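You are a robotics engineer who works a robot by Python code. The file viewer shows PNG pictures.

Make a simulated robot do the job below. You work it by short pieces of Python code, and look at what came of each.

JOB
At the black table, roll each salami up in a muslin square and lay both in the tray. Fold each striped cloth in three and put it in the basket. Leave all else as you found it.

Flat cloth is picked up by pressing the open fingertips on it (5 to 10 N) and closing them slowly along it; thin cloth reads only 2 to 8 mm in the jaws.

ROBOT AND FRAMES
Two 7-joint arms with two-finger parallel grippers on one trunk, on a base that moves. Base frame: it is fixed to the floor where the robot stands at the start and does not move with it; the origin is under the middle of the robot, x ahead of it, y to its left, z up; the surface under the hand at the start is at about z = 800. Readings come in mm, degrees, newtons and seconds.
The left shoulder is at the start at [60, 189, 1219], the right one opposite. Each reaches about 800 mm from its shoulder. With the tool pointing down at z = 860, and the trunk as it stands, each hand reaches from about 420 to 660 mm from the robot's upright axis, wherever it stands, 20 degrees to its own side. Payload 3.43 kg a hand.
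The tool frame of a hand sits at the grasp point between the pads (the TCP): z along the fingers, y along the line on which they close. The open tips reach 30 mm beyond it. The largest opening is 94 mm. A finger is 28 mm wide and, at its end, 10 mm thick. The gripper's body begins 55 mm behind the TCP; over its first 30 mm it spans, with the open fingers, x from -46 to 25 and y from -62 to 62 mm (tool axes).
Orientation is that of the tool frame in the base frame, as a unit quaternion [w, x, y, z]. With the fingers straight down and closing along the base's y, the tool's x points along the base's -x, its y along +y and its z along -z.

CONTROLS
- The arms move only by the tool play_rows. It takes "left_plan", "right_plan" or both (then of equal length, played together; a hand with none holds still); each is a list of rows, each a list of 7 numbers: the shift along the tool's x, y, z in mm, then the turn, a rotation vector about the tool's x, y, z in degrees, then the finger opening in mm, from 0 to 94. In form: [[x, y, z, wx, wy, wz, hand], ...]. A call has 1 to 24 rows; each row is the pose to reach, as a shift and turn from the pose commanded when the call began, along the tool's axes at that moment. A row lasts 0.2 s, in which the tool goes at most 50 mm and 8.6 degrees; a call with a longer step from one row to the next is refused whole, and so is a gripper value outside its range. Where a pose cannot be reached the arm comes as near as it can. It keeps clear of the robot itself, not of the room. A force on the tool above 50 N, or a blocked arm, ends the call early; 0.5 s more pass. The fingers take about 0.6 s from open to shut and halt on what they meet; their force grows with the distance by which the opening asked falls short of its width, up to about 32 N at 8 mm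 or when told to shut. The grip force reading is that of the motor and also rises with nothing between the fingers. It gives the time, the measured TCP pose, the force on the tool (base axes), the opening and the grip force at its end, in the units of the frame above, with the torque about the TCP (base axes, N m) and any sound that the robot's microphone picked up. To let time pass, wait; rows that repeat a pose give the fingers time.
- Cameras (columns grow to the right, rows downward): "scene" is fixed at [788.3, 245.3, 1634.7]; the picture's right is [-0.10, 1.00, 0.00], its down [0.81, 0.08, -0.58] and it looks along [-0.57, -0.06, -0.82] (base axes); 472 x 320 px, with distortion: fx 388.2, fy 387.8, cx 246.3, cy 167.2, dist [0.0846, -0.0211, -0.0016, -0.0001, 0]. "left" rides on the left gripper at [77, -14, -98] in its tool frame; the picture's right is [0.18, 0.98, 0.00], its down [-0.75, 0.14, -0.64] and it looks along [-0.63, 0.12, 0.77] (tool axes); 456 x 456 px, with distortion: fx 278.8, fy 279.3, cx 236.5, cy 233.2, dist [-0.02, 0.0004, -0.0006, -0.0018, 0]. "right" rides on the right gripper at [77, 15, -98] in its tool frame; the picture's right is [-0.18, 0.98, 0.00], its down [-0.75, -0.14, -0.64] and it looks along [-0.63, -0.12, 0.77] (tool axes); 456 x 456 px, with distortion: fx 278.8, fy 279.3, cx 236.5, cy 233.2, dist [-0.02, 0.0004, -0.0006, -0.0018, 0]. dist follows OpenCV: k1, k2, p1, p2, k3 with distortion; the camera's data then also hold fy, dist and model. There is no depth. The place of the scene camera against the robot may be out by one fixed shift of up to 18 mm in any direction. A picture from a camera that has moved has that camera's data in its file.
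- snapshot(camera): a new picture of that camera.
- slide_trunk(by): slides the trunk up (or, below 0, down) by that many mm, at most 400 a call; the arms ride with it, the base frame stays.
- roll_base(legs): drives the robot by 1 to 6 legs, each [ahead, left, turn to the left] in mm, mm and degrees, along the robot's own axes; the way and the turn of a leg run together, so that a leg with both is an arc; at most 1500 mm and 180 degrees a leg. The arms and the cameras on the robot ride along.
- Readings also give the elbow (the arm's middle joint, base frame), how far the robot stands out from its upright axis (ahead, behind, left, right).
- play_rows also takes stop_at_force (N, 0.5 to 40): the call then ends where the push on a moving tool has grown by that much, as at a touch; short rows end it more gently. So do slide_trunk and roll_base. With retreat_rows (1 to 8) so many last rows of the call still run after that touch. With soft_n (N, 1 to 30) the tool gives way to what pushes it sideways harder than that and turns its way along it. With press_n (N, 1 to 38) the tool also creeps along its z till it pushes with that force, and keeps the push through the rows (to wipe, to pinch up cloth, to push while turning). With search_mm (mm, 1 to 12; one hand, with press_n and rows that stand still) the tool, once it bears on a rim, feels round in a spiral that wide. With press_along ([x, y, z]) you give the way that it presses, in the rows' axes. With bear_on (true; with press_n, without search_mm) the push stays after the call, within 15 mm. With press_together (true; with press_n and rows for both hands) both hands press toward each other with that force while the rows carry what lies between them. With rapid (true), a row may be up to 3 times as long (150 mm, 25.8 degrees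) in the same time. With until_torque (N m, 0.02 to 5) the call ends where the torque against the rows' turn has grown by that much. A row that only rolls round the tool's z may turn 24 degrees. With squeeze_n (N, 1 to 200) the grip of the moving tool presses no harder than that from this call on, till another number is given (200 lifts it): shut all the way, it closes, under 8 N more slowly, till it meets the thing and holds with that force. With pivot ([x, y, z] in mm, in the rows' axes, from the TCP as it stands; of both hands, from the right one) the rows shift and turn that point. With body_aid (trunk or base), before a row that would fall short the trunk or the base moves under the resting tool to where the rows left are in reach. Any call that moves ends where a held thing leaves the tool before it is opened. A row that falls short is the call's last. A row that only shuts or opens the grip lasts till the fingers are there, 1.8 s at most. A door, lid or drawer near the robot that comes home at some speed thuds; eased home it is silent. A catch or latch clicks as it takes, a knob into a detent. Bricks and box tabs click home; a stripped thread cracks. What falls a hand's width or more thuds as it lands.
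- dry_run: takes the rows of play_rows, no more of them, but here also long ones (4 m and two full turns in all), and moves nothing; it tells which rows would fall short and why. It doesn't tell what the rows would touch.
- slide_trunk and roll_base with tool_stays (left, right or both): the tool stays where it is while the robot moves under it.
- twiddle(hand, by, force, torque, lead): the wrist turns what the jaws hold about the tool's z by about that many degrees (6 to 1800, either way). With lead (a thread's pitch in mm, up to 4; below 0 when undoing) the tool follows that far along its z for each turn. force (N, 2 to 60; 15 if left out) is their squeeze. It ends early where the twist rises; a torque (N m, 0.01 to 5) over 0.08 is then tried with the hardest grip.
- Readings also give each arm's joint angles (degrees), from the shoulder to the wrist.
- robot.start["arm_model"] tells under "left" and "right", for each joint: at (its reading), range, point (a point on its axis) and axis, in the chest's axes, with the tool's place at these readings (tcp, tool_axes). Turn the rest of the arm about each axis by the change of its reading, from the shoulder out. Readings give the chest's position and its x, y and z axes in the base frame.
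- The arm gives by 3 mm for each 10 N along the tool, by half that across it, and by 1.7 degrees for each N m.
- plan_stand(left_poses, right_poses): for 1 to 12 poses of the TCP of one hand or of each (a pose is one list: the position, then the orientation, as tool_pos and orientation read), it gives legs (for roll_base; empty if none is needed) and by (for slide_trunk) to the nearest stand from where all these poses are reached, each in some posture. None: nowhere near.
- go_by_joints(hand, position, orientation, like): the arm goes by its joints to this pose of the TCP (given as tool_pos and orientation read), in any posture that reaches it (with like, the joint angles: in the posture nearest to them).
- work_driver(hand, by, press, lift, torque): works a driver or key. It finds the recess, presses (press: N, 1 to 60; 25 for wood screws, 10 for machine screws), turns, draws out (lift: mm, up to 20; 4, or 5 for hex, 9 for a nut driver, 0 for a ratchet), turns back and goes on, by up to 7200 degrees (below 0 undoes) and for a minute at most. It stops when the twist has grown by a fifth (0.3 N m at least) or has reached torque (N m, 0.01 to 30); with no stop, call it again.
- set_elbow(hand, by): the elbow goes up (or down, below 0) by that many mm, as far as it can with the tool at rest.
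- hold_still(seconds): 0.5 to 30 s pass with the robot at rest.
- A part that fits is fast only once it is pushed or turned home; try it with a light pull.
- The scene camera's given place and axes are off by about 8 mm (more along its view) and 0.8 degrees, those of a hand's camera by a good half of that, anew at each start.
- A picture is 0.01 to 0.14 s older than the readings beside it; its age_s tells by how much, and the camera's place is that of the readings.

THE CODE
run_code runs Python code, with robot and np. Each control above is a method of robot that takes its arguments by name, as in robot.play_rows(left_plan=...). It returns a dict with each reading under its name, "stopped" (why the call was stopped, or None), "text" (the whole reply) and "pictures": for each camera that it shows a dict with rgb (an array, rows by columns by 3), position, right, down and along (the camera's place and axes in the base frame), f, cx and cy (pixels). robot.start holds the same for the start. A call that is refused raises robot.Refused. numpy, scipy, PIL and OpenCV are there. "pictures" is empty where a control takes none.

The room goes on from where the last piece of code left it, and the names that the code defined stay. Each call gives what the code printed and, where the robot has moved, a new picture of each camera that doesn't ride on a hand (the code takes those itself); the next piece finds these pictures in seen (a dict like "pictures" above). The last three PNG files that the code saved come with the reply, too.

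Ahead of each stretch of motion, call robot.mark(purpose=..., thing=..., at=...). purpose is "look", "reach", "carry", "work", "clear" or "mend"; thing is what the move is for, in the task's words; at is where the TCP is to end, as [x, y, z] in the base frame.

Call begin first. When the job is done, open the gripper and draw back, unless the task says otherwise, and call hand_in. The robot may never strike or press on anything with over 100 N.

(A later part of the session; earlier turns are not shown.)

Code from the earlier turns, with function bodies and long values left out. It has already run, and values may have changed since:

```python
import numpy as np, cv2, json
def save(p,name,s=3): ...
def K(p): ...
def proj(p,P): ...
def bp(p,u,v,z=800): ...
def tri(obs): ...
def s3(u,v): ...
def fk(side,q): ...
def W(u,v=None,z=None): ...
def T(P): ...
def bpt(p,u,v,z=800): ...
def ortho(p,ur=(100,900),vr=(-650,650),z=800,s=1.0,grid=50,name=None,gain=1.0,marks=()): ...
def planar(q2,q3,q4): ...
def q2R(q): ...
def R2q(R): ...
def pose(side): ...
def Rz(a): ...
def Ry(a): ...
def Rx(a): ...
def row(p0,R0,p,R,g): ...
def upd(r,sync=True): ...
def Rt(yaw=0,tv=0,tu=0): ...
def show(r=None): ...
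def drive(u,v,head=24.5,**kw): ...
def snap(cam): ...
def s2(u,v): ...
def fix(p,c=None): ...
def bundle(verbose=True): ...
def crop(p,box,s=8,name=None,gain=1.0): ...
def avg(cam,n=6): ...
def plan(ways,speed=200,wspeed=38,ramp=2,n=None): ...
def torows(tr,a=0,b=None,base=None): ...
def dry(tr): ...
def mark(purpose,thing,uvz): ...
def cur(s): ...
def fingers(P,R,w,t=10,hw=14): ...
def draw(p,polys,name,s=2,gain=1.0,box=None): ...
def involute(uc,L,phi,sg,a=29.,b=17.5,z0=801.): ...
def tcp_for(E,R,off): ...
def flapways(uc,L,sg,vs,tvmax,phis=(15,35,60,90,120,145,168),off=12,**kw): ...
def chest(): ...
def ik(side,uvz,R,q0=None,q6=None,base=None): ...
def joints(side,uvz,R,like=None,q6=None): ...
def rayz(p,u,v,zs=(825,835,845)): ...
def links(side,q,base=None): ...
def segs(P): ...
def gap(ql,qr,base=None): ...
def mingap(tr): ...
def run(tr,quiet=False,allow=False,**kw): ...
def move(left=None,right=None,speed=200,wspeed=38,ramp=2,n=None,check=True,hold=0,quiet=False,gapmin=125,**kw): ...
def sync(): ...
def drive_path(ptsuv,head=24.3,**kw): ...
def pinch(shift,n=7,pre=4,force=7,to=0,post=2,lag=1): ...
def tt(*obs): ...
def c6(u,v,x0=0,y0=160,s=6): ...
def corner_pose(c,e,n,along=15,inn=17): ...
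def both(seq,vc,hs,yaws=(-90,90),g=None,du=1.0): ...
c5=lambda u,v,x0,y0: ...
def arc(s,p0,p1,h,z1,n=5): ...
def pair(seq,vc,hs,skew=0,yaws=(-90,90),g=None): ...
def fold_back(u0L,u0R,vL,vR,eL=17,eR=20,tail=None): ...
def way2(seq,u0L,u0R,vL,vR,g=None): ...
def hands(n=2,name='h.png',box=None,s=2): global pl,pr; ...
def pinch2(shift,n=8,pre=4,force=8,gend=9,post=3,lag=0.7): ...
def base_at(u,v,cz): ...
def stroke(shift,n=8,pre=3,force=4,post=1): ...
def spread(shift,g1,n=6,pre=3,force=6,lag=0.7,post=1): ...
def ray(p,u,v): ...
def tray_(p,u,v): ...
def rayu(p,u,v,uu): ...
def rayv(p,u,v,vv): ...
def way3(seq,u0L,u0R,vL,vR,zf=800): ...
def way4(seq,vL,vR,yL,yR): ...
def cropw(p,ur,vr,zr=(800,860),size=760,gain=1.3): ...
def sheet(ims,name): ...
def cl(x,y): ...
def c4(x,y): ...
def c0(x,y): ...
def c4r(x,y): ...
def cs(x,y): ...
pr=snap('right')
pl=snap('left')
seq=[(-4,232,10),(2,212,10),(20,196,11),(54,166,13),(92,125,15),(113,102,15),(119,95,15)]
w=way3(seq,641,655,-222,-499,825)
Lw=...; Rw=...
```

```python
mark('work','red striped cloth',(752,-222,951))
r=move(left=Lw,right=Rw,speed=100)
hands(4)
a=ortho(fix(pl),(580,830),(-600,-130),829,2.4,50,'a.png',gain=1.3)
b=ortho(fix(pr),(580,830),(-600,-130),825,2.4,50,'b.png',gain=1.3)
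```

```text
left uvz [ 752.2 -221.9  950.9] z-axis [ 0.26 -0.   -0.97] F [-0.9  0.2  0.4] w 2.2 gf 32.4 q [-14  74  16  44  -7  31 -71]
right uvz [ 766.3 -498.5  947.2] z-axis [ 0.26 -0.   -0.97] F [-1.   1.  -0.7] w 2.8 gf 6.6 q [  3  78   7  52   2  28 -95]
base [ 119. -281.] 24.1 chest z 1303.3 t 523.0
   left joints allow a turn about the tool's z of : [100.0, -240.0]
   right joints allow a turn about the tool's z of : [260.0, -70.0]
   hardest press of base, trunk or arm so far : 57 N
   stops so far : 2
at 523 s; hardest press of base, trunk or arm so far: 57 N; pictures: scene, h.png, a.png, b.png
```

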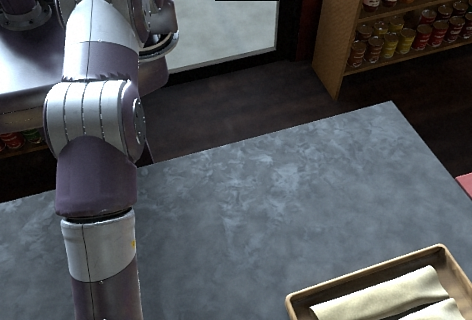

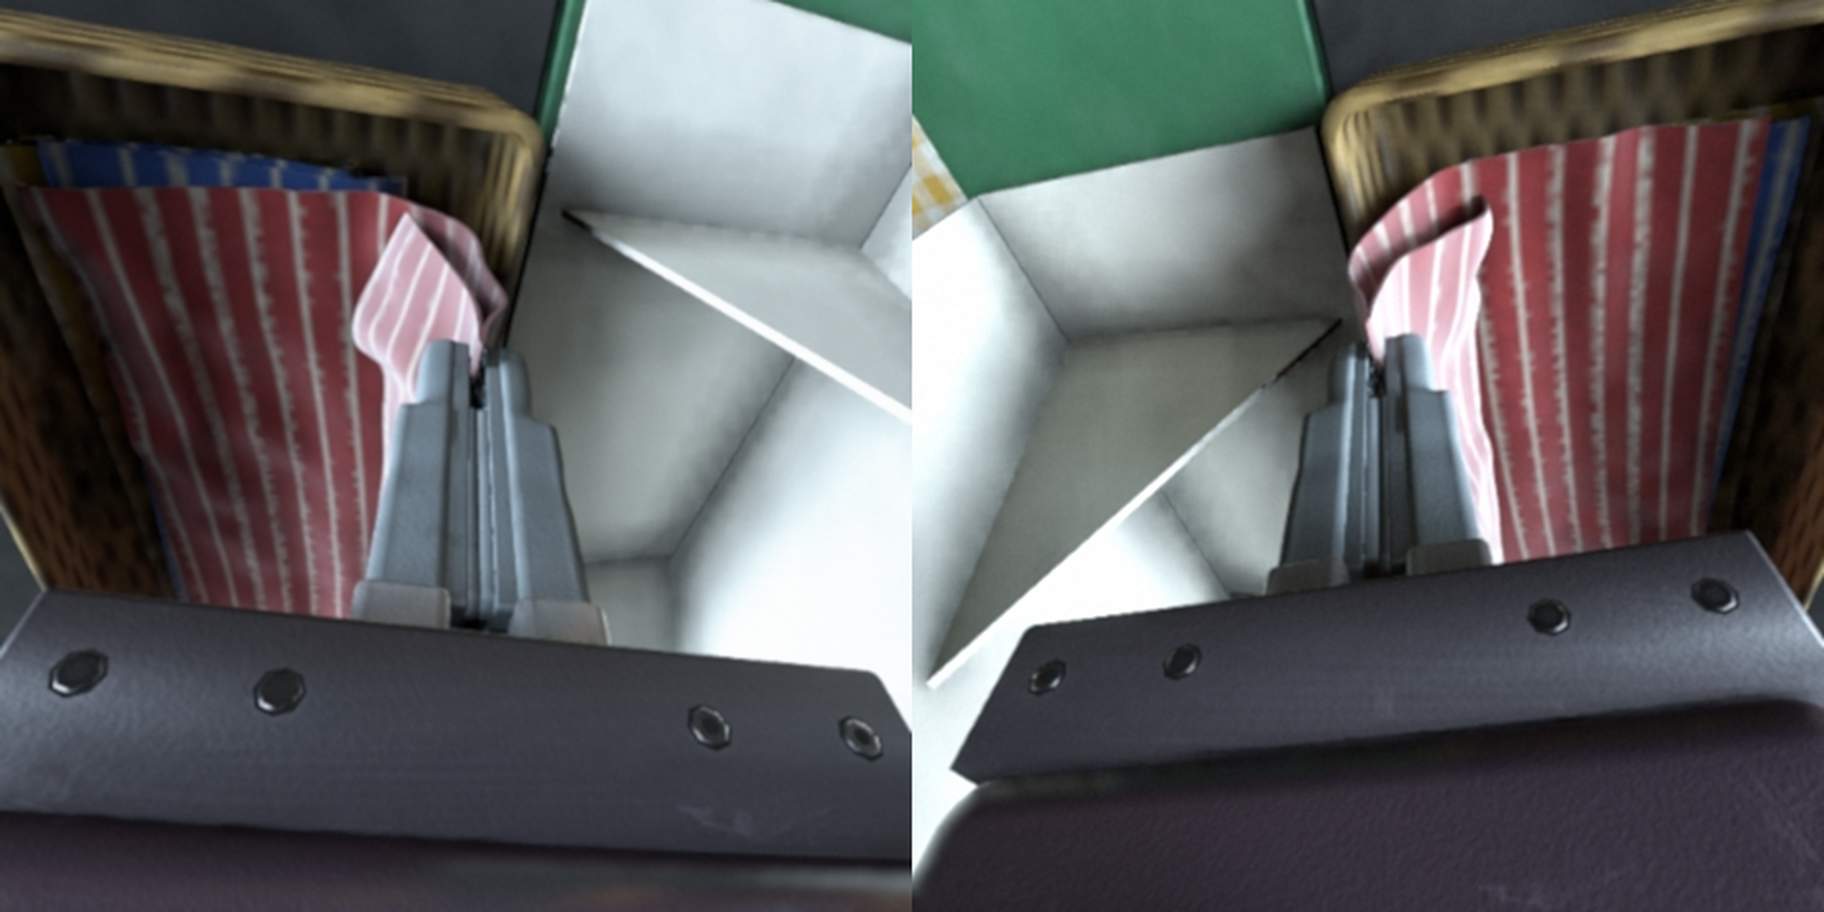

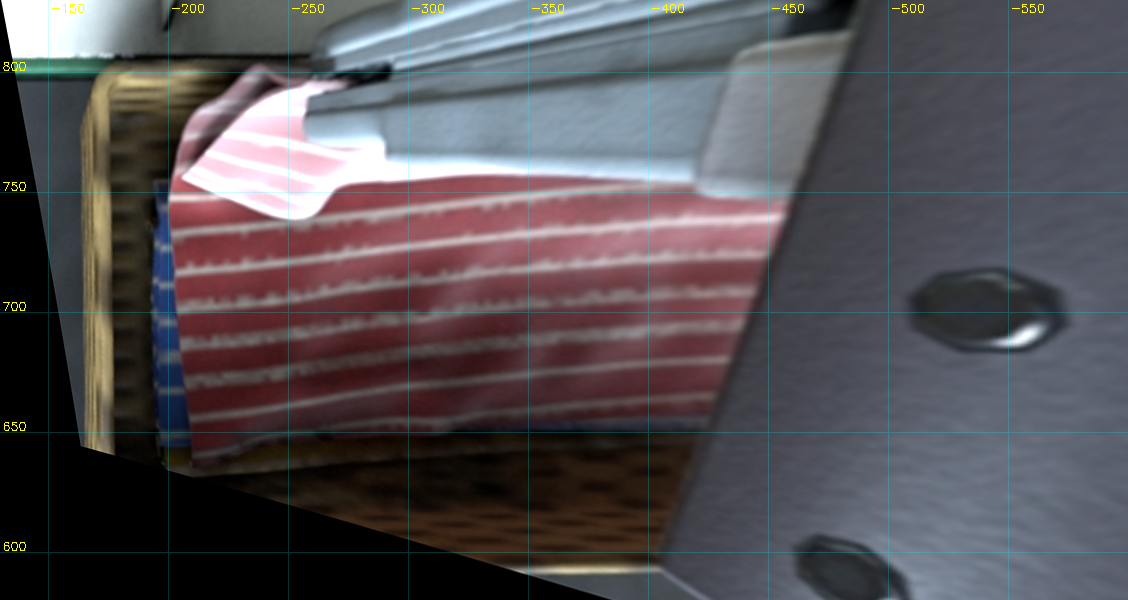

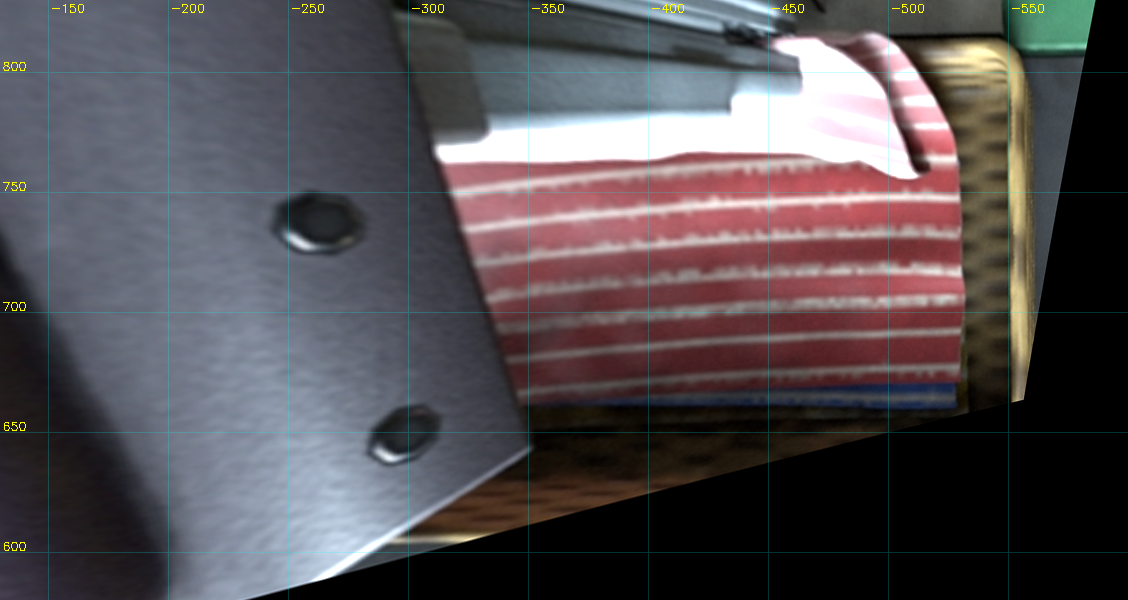

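```python
Lw=[];Rw=[]
for s,uR in zip([(110,88,15),(96,82,15),(78,76,15),(55,66,15)],(655,656,658,661)):
    a_,b_=way3([s],641,uR,-222,-499,825); Lw+=a_; Rw+=b_
mark('work','red striped cloth',Lw[-1][0])
r=move(left=Lw,right=Rw,speed=60,ramp=1)
hands(4)
```

```text
left uvz [ 687.9 -221.9  921.9] z-axis [ 0.26 -0.   -0.97] F [-0.7 -0.1  0.4] w 2.2 gf 32.2 q [-16  63  28  58 -14  17 -61]
right uvz [ 708.6 -498.2  917.6] z-axis [ 0.26  0.   -0.97] F [-0.4  0.8 -0.5] w 2.8 gf 6.6 q [  4  69  16  66   5  14 -98]
base [ 119. -281.] 24.1 chest z 1303.3 t 525.5
   left joints allow a turn about the tool's z of : [110.0, -240.0]
   right joints allow a turn about the tool's z of : [270.0, -70.0]
   hardest press of base, trunk or arm so far : 57 N
   stops so far : 2
at 526 s; hardest press of base, trunk or arm so far: 57 N; pictures: scene, h.png
```

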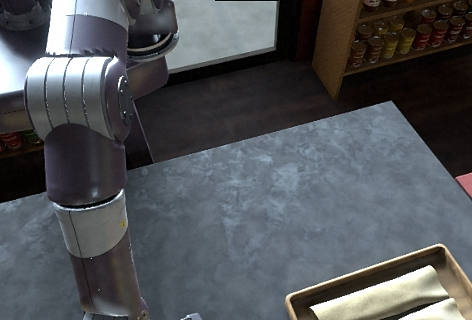

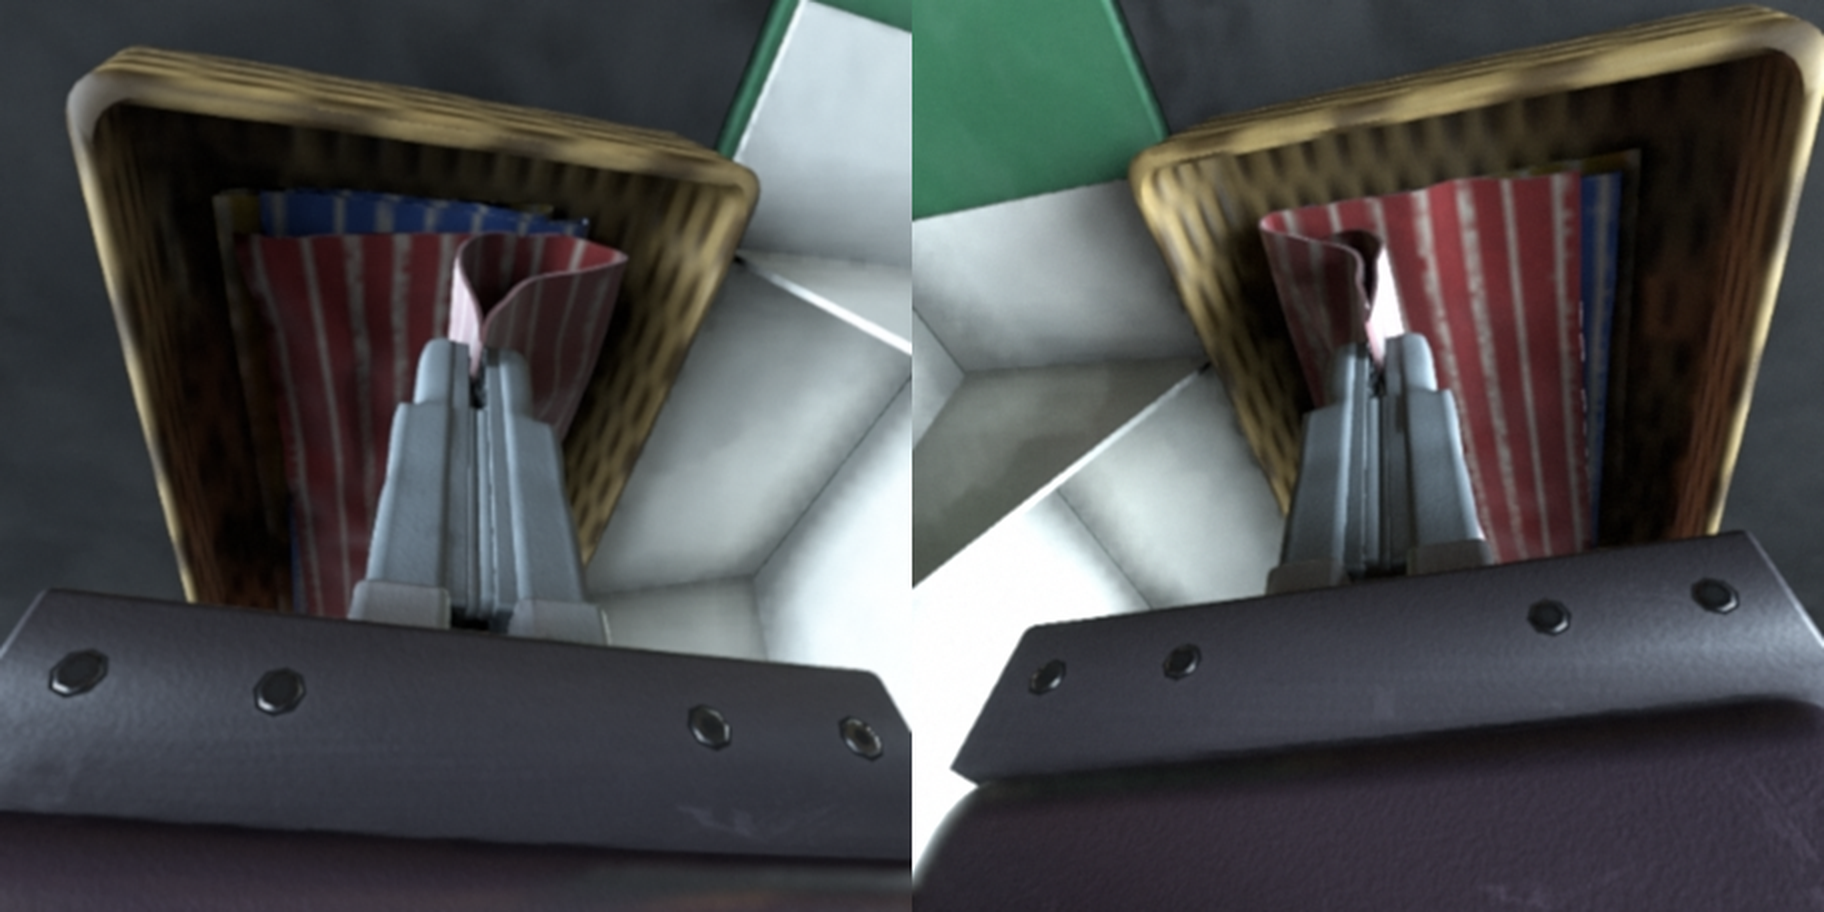

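```python
A=crop(pl,(200,90,330,220),7,'a.png',1.8)
B=crop(pr,(160,80,290,210),7,'b.png',1.5)
```

```text
at 526 s; hardest press of base, trunk or arm so far: 57 N; pictures: a.png, b.png
```

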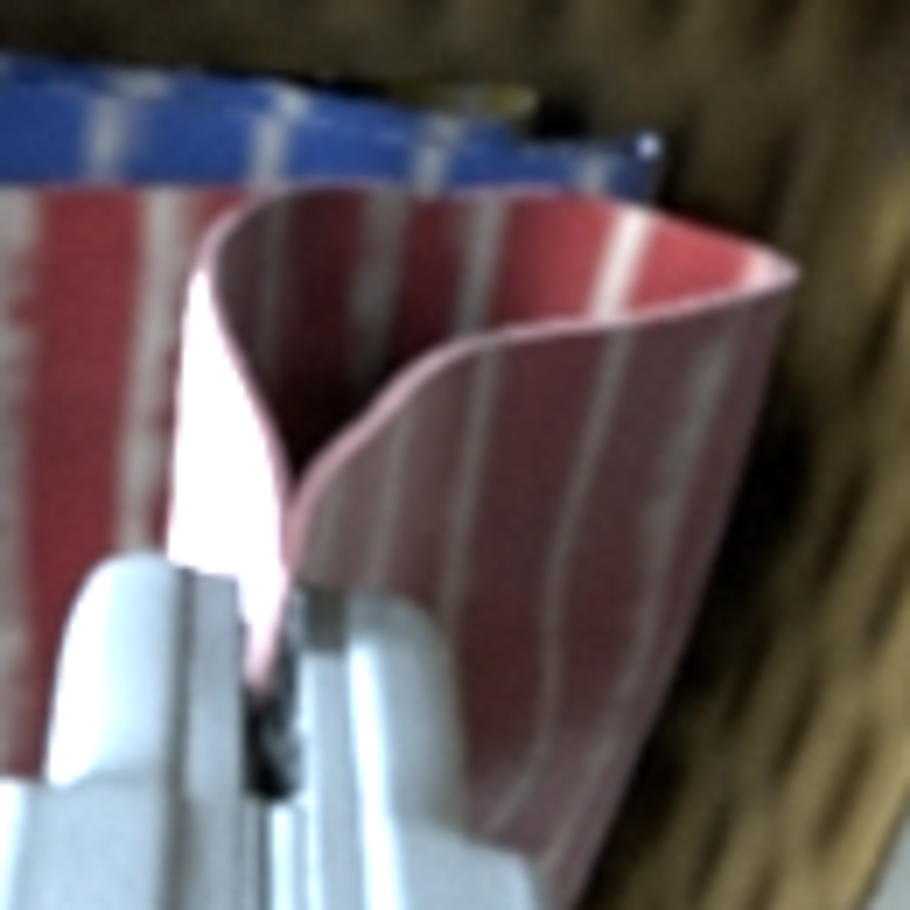

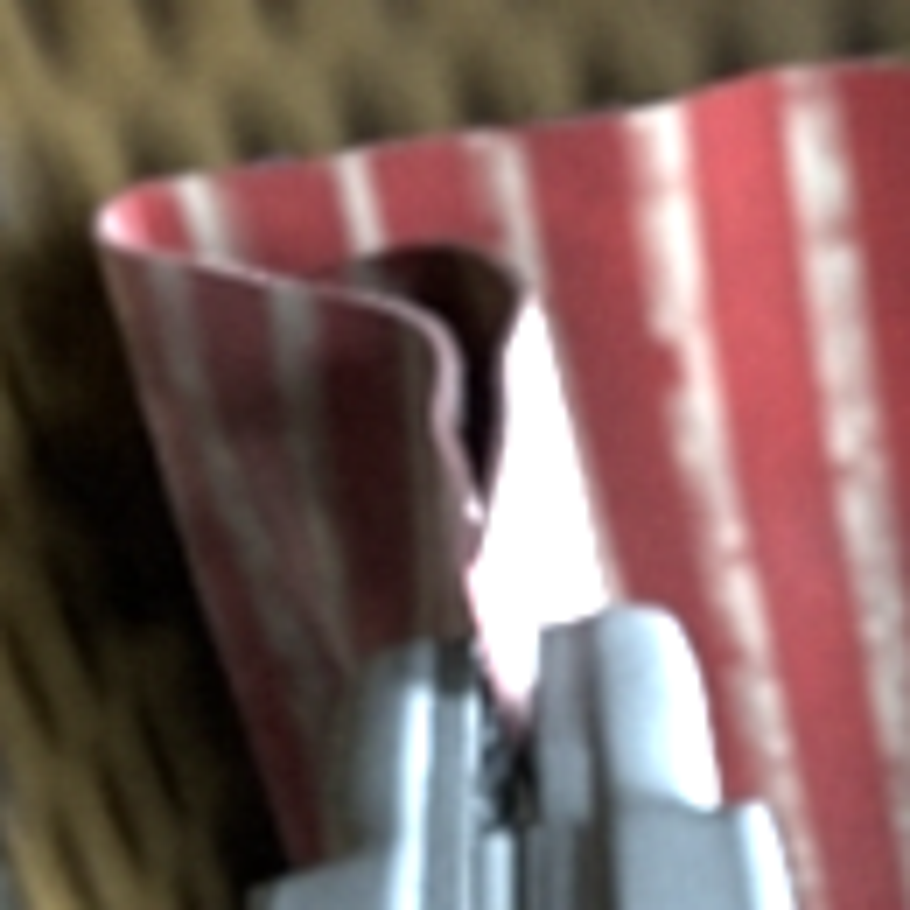

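```python
Lw=[];Rw=[]
for s,uR in zip([(34,52,12),(20,31,9),(14,12,7)],(664,666,667)):
    a_,b_=way3([s],641,uR,-222,-499,825); Lw+=a_; Rw+=b_
mark('work','red striped cloth',Lw[-1][0])
r=move(left=Lw,right=Rw,speed=60,ramp=1)
hands(4)
a=ortho(fix(pl),(580,830),(-400,-130),833,3.2,25,'a.png',gain=1.5)
b=ortho(fix(pr),(580,830),(-600,-330),829,3.2,25,'b.png',gain=1.3)
```

```text
left uvz [ 650.8 -222.1  868.5] z-axis [ 0.13 -0.   -0.99] F [-0.6  0.4  0.4] w 2.2 gf 31.8 q [-17  72  26  55  -6  20 -68]
right uvz [ 677.8 -497.7  865.1] z-axis [ 0.12  0.   -0.99] F [ 0.2  0.5 -0.6] w 2.8 gf 7.2 q [  4  78  15  60   1  20 -94]
base [ 119. -281.] 24.1 chest z 1303.3 t 527.6
   left joints allow a turn about the tool's z of : [100.0, -240.0]
   right joints allow a turn about the tool's z of : [260.0, -70.0]
   hardest press of base, trunk or arm so far : 57 N
   stops so far : 2
at 528 s; hardest press of base, trunk or arm so far: 57 N; pictures: scene, h.png, a.png, b.png
```

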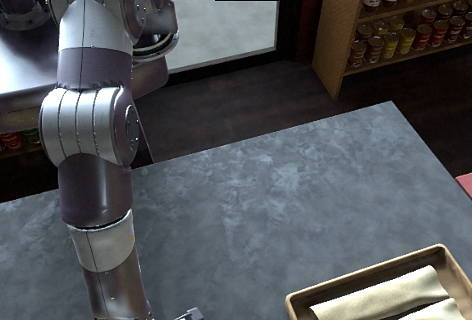

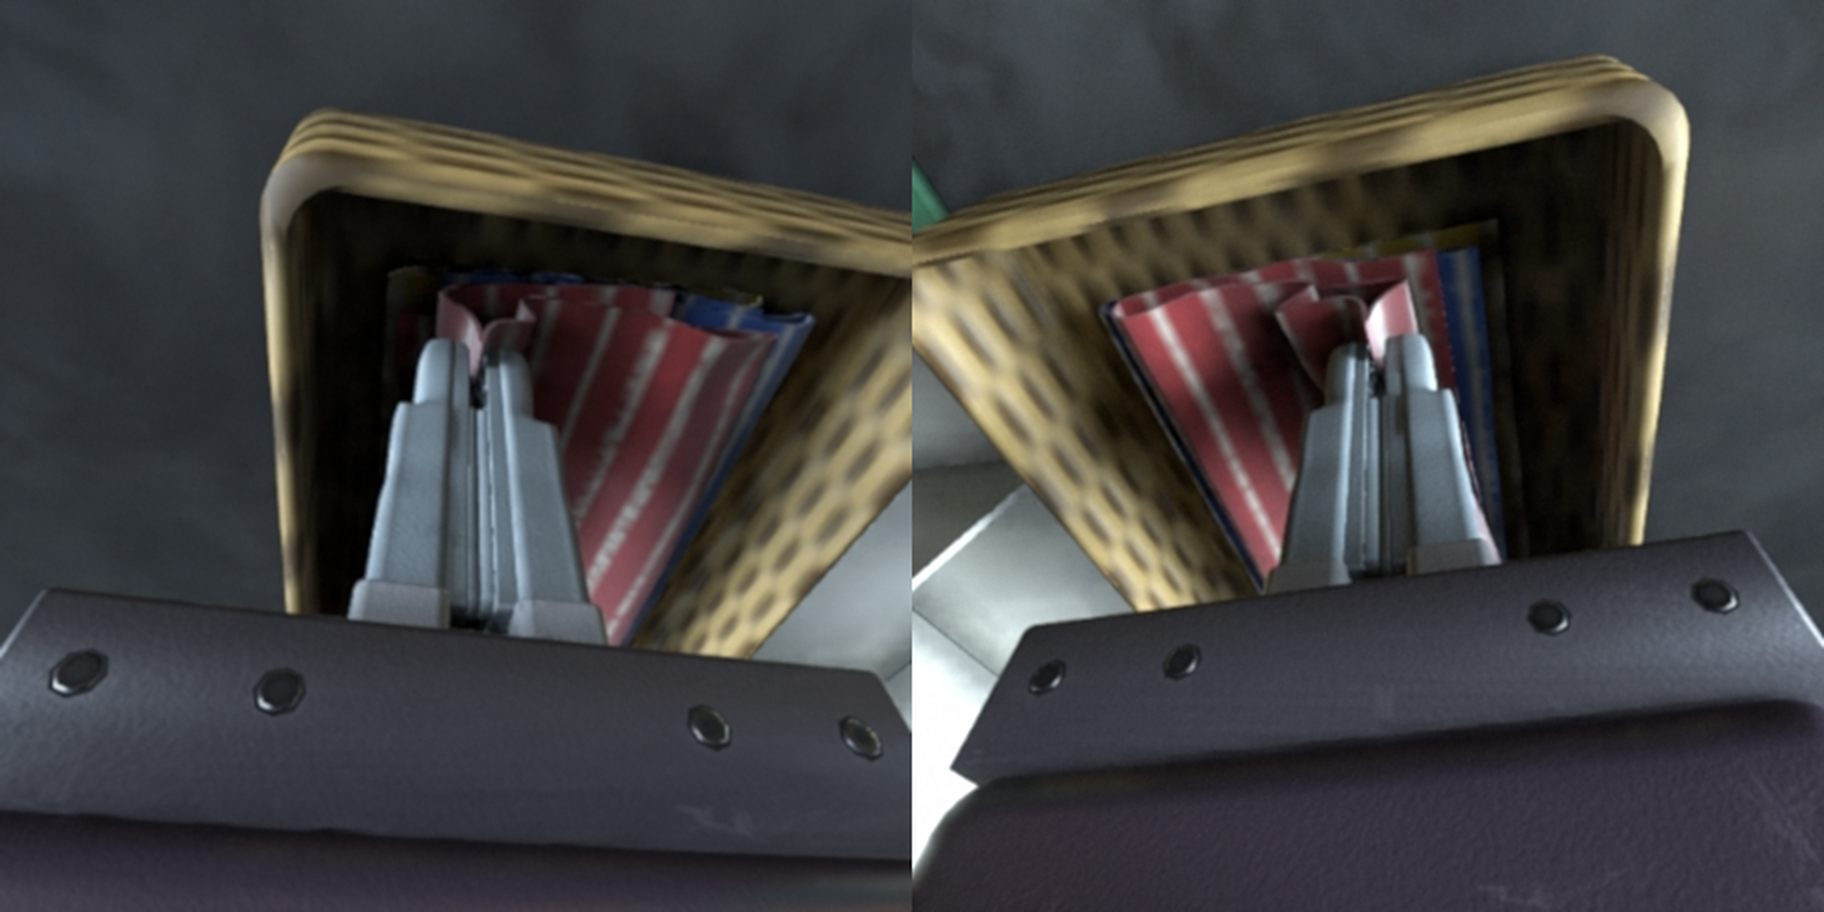

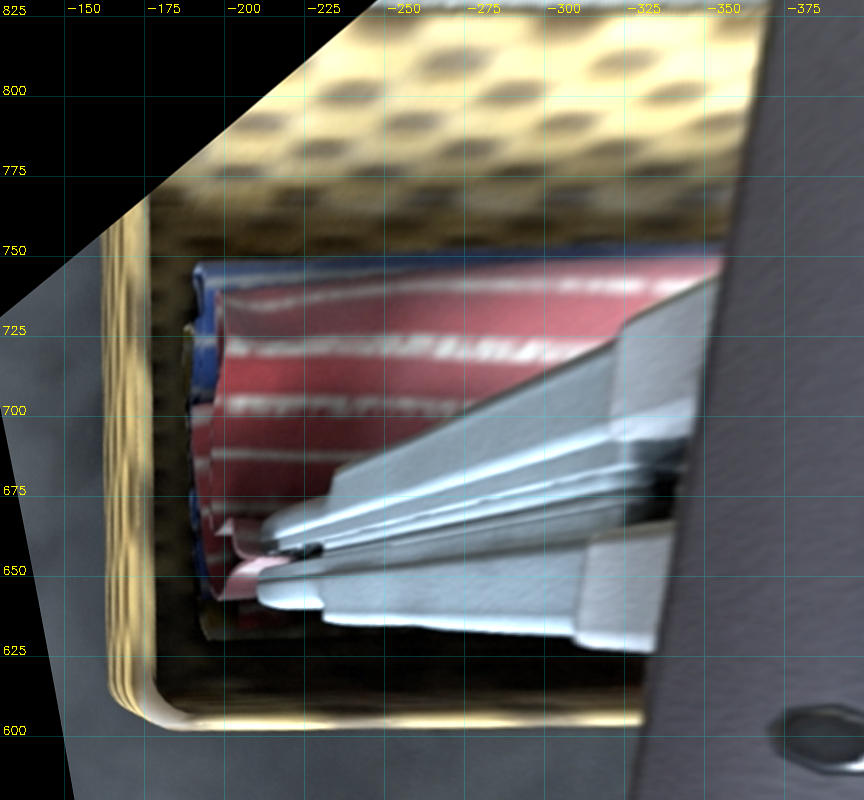

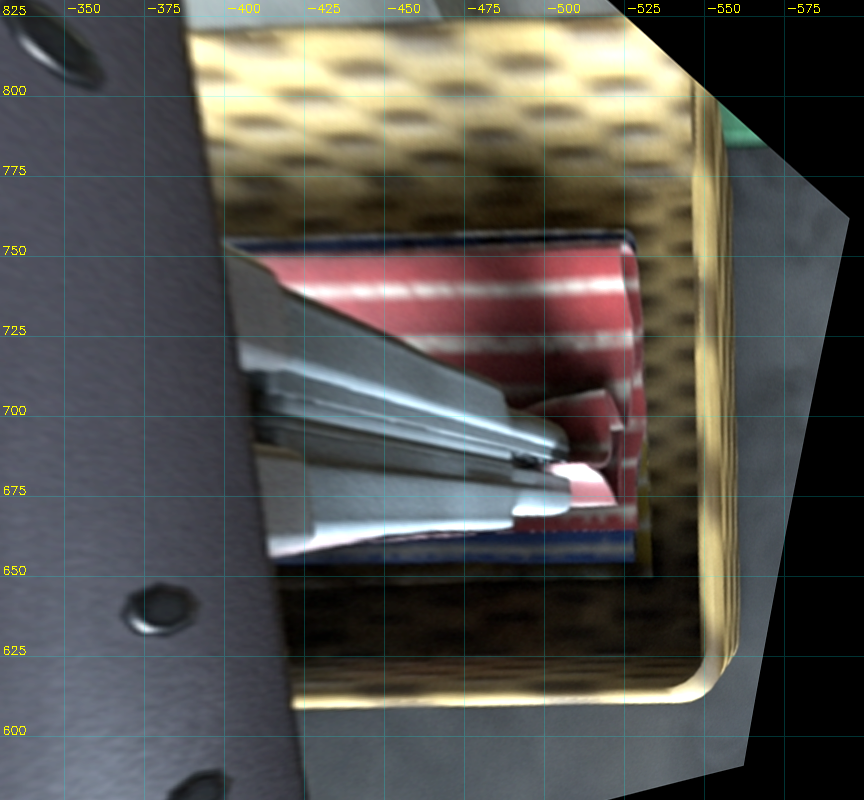

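```python
A=crop(pl,(190,120,410,230),6,'a.png',2.2)
B=crop(pr,(90,110,310,220),6,'b.png',1.8)
```

```text
at 528 s; hardest press of base, trunk or arm so far: 57 N; pictures: a.png, b.png
```

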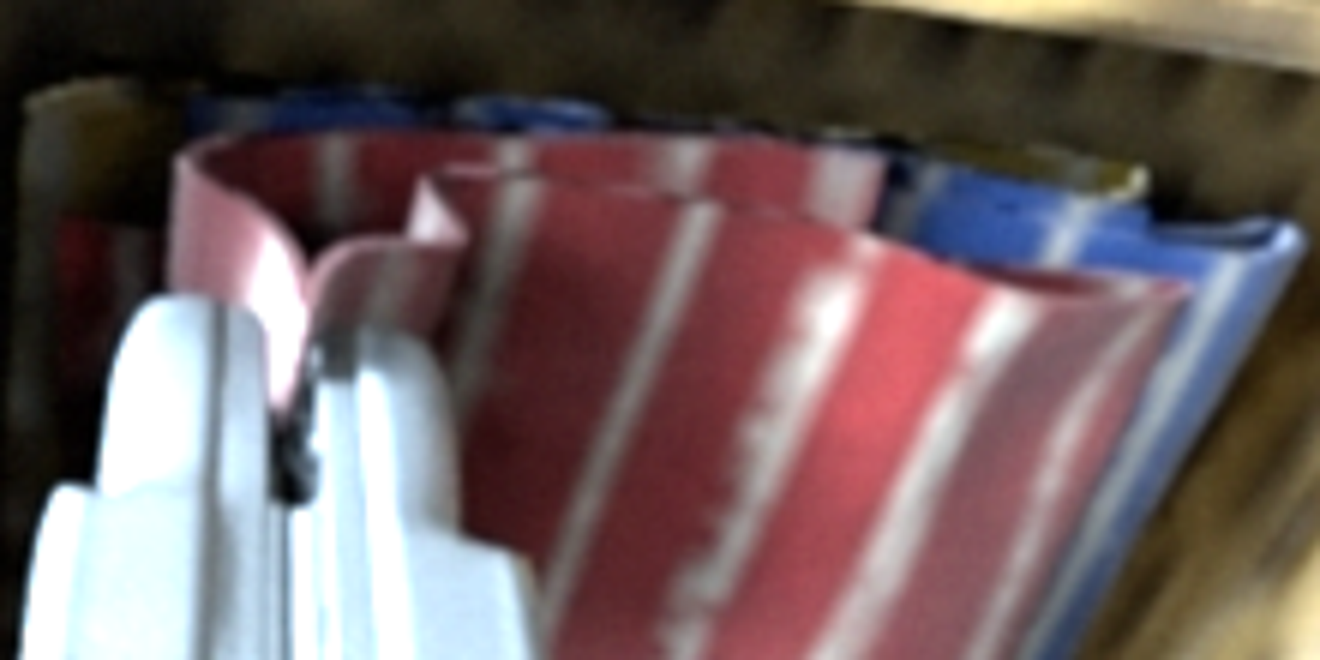

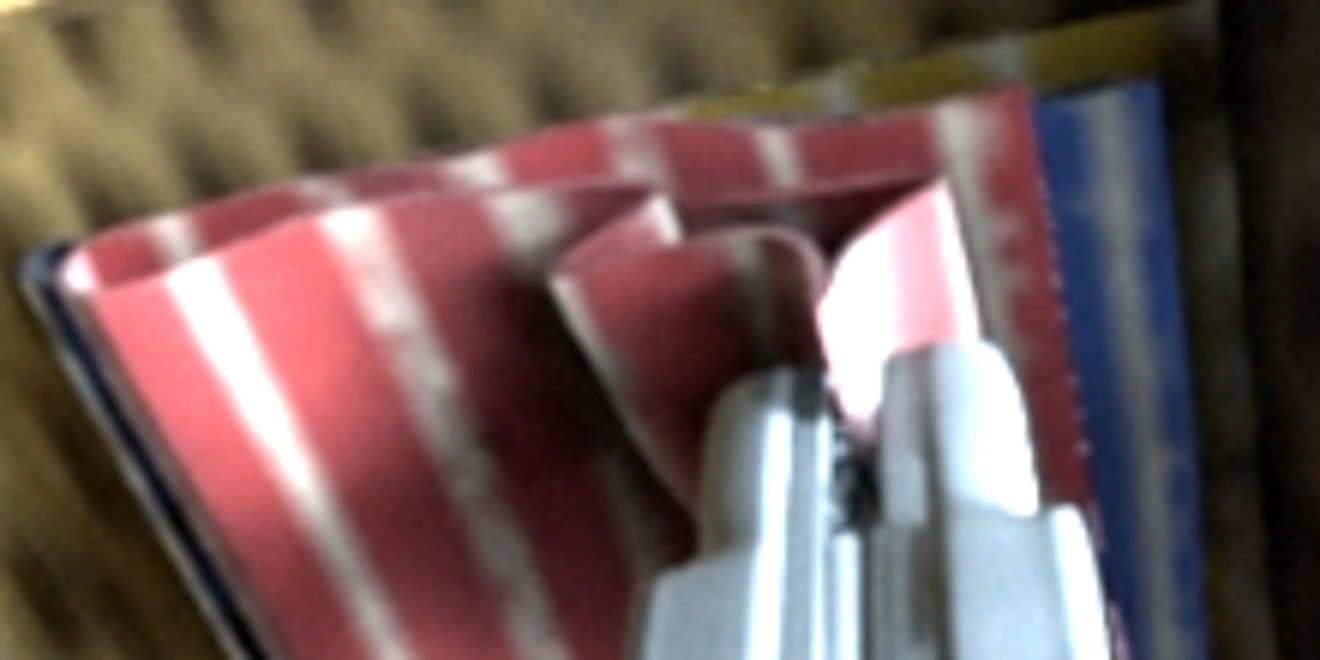

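```python
pl0,pr0=pl,pr
Lw=[];Rw=[]
for s,uR in zip([(18,30,9),(42,56,12),(72,82,15),(104,92,15),(122,90,15)],(667,666,665,663,662)):
    a_,b_=way3([s],642,uR,-222,-499,825); Lw+=a_; Rw+=b_
mark('mend','red striped cloth',Lw[-1][0])
r=move(left=Lw,right=Rw,speed=80,ramp=1)
hands(4)
a=ortho(fix(pl),(580,830),(-400,-130),818,3.2,25,'a.png',gain=1.5)
b=ortho(fix(pr),(580,830),(-600,-330),814,3.2,25,'b.png',gain=1.3)
```

```text
left uvz [ 756.  -222.7  946.6] z-axis [ 0.26  0.   -0.97] F [-0.9  0.1  0.4] w 2.2 gf 31.8 q [-14  76  14  43  -7  33 -71]
right uvz [ 777.  -498.4  942.5] z-axis [ 0.26  0.   -0.97] F [-0.6  0.9 -0.4] w 2.8 gf 7.1 q [  3  82   5  46   2  32 -94]
base [ 119. -281.] 24.1 chest z 1303.3 t 530.3
   left joints allow a turn about the tool's z of : [100.0, -240.0]
   right joints allow a turn about the tool's z of : [260.0, -70.0]
   hardest press of base, trunk or arm so far : 57 N
   stops so far : 2
at 531 s; hardest press of base, trunk or arm so far: 57 N; pictures: scene, h.png, a.png, b.png
```

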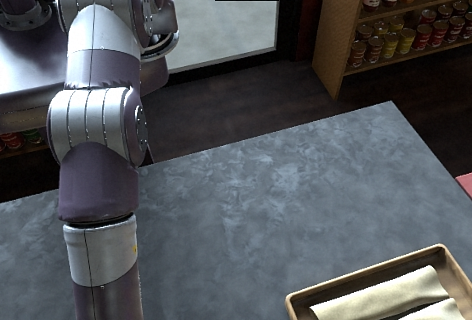

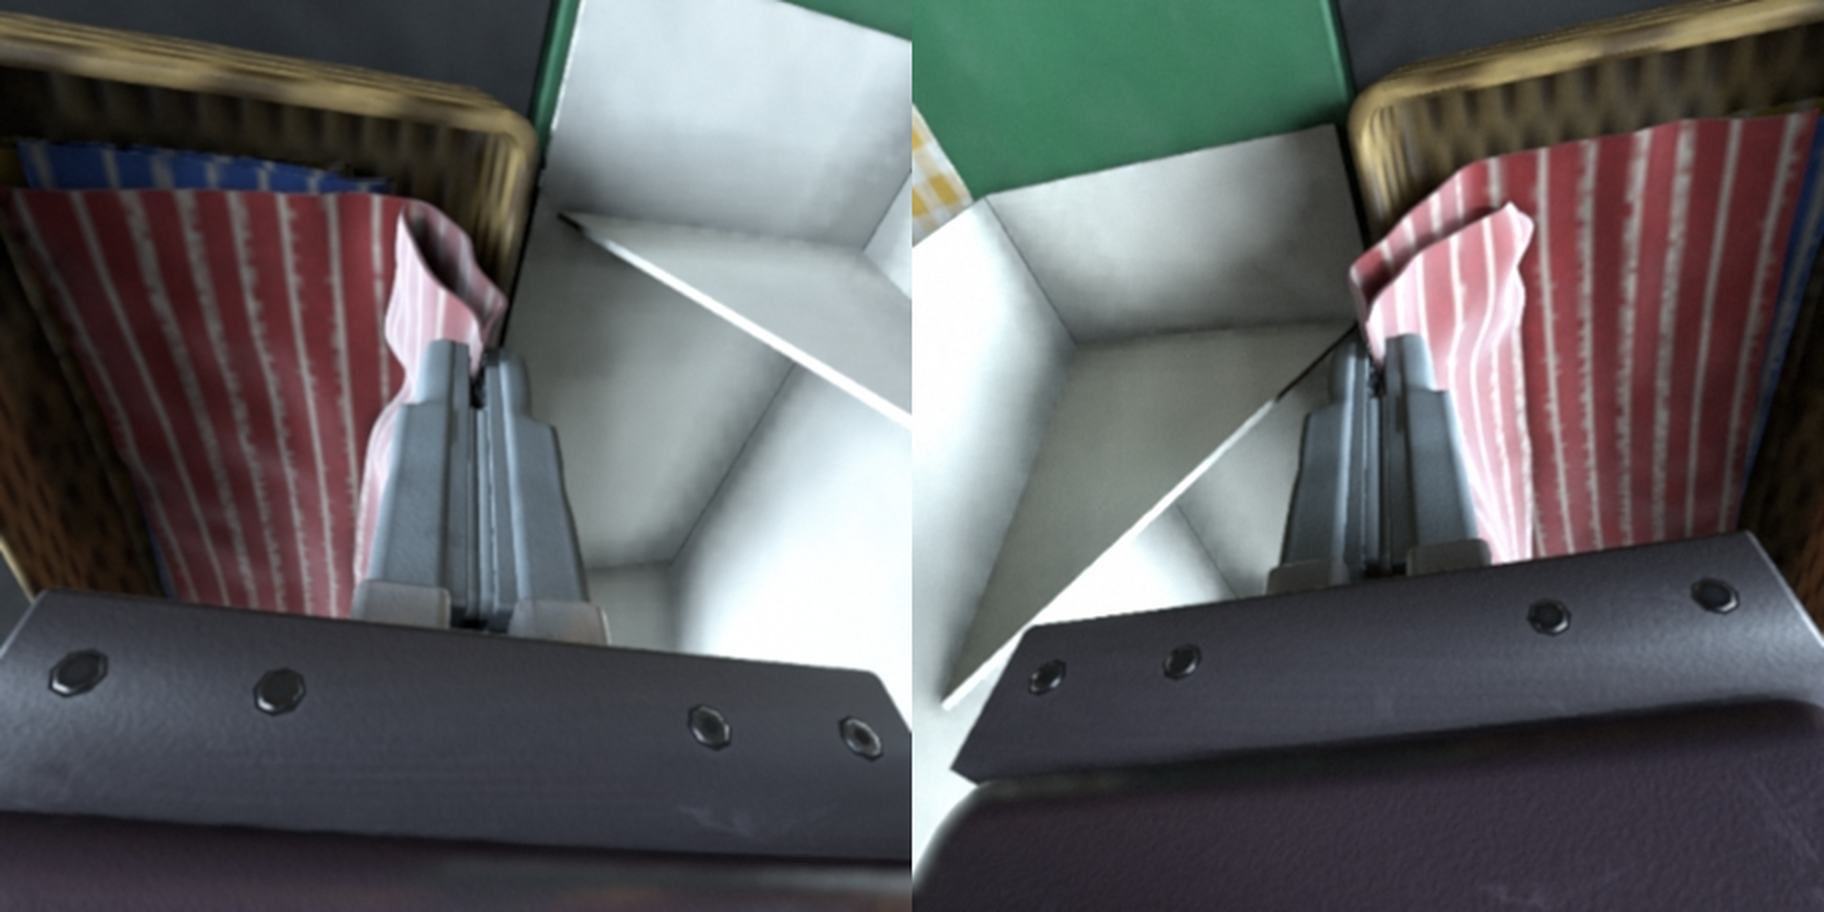

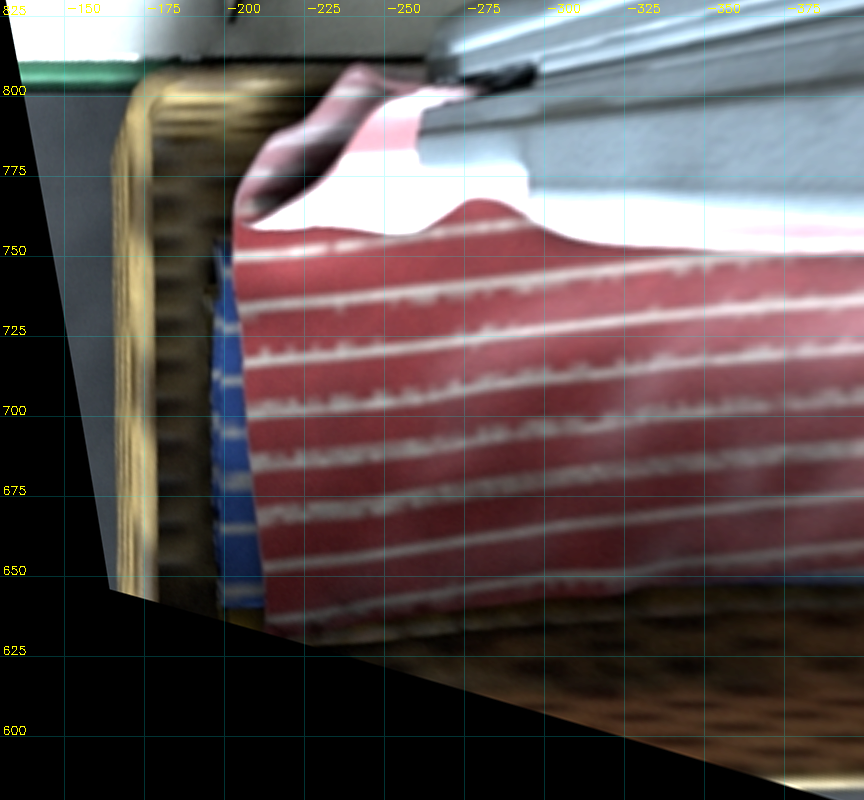

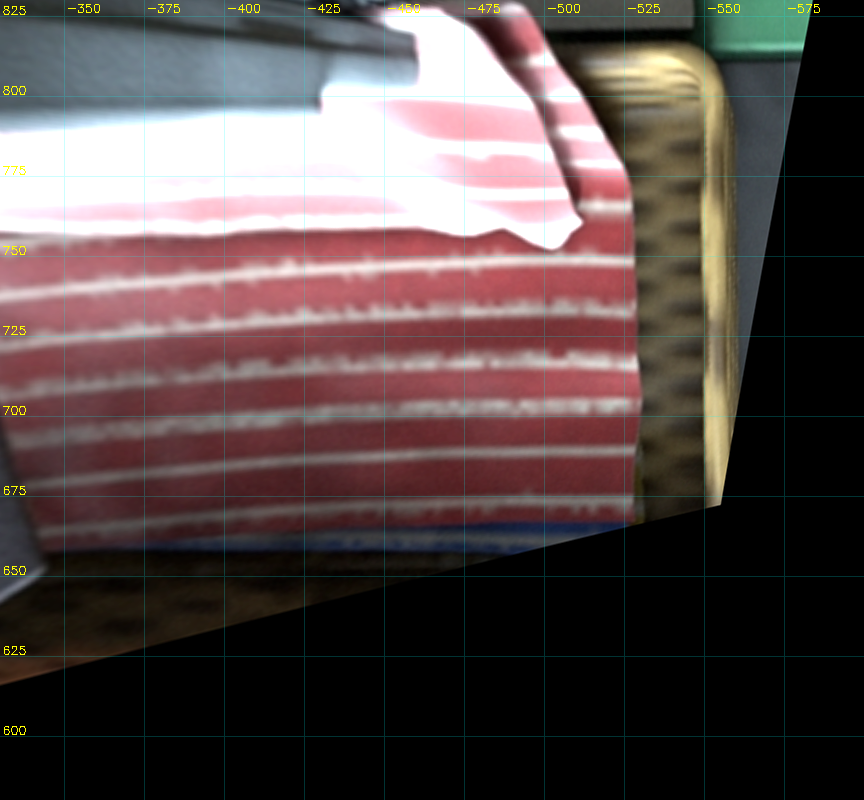

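```python
def c0(x,y): return (90+x/6,110+y/6)
def c1(x,y): return ((x-912)/2,y/2)
for a_,b_ in [((960,97),(1803,113)),((770,128),(1739,119)),((628,118),(1687,121)),((470,156),(1643,129)),((315,178),(1591,140)),((165,216),(1541,151))]:
    print(tt((pr0,*c0(*a_)),(pr,*c1(*b_))))
def d0(x,y): return (190+x/6,120+y/6)
print(tt((pl0,*d0(1295,225)),(pl,390/2,180/2)))
print(tt((pl0,*d0(188,100)),(pl,18/2,142/2)))
A=crop(pl,(160,80,290,310),5,'a.png',1.0)
B=crop(pr,(200,70,330,300),5,'b.png',1.0)
```

```text
(array([ 671.7, -526.6,  817.8]), [array([-1.2, -2.9]), array([0.4, 2.7])])
(array([ 688.8, -526.9,  817.9]), [array([-1.6, -3.7]), array([0.5, 3.4])])
(array([ 702.9, -527.7,  812.7]), [array([-1.3, -3. ]), array([0.4, 2.8])])
(array([ 716.4, -528.4,  818.4]), [array([-1.4, -3. ]), array([0.4, 2.8])])
(array([ 732.3, -527.8,  817.6]), [array([-0.9, -1.9]), array([0.3, 1.7])])
(array([ 748.3, -526.8,  818.4]), [array([-1. , -1.9]), array([0.3, 1.7])])
(array([ 753.5, -194.5,  825.3]), [array([-1. ,  1.8]), array([ 0.3, -1.7])])
(array([ 643.9, -196.9,  825.5]), [array([-0.4,  1.2]), array([ 0.1, -1.1])])
at 531 s; hardest press of base, trunk or arm so far: 57 N; pictures: a.png, b.png
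```

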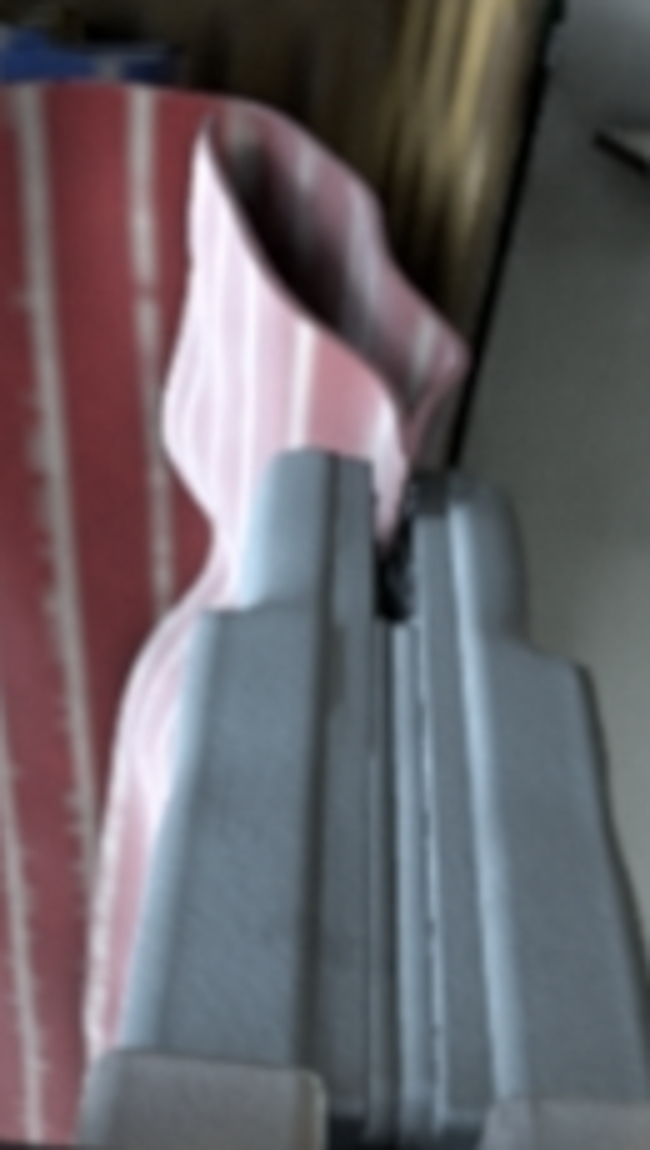

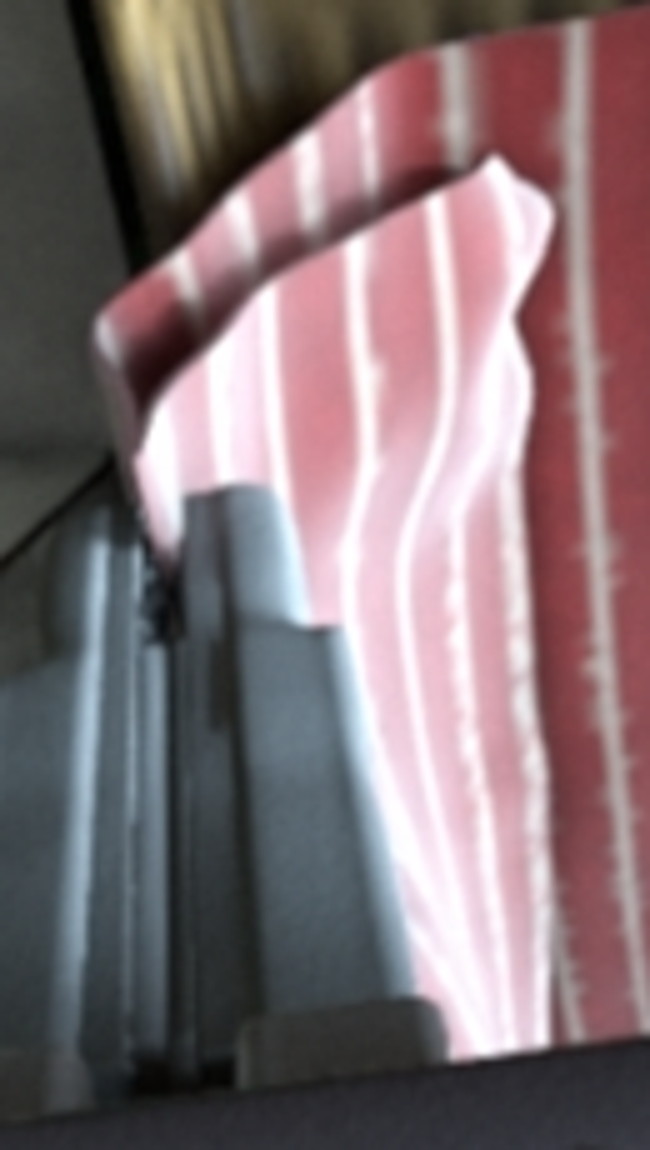

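```python
def LR(seq):
    Lw=[];Rw=[]
    for s in seq:
        uL,HL,uR,HR,t=s[:5]; g=tuple(s[5:])
        Lw+=way3([(uL,HL,t)+g],0,0,-222,-499,825)[0]
        Rw+=way3([(uR,HR-3,t)+g],0,0,-222,-499,825)[1]
    return Lw,Rw
Lw,Rw=LR([(761,98,782,103,15),(757,103,778,109,15)])
mark('mend','red striped cloth',Lw[-1][0])
r=move(left=Lw,right=Rw,speed=40,ramp=1)
hands(4)
```

```text
left uvz [ 749.  -222.2  958.7] z-axis [ 0.26  0.   -0.97] F [-1.   0.3  0.5] w 2.2 gf 31.8 q [-14  72  16  46  -7  31 -70]
right uvz [ 771.  -498.2  958.4] z-axis [ 0.26  0.   -0.97] F [-0.5  0.6 -0.6] w 2.8 gf 7.1 q [  3  76   7  51   2  30 -94]
base [ 119. -281.] 24.1 chest z 1303.3 t 531.9
   left joints allow a turn about the tool's z of : [100.0, -240.0]
   right joints allow a turn about the tool's z of : [260.0, -70.0]
   hardest press of base, trunk or arm so far : 57 N
   stops so far : 2
at 532 s; hardest press of base, trunk or arm so far: 57 N; pictures: scene, h.png
```

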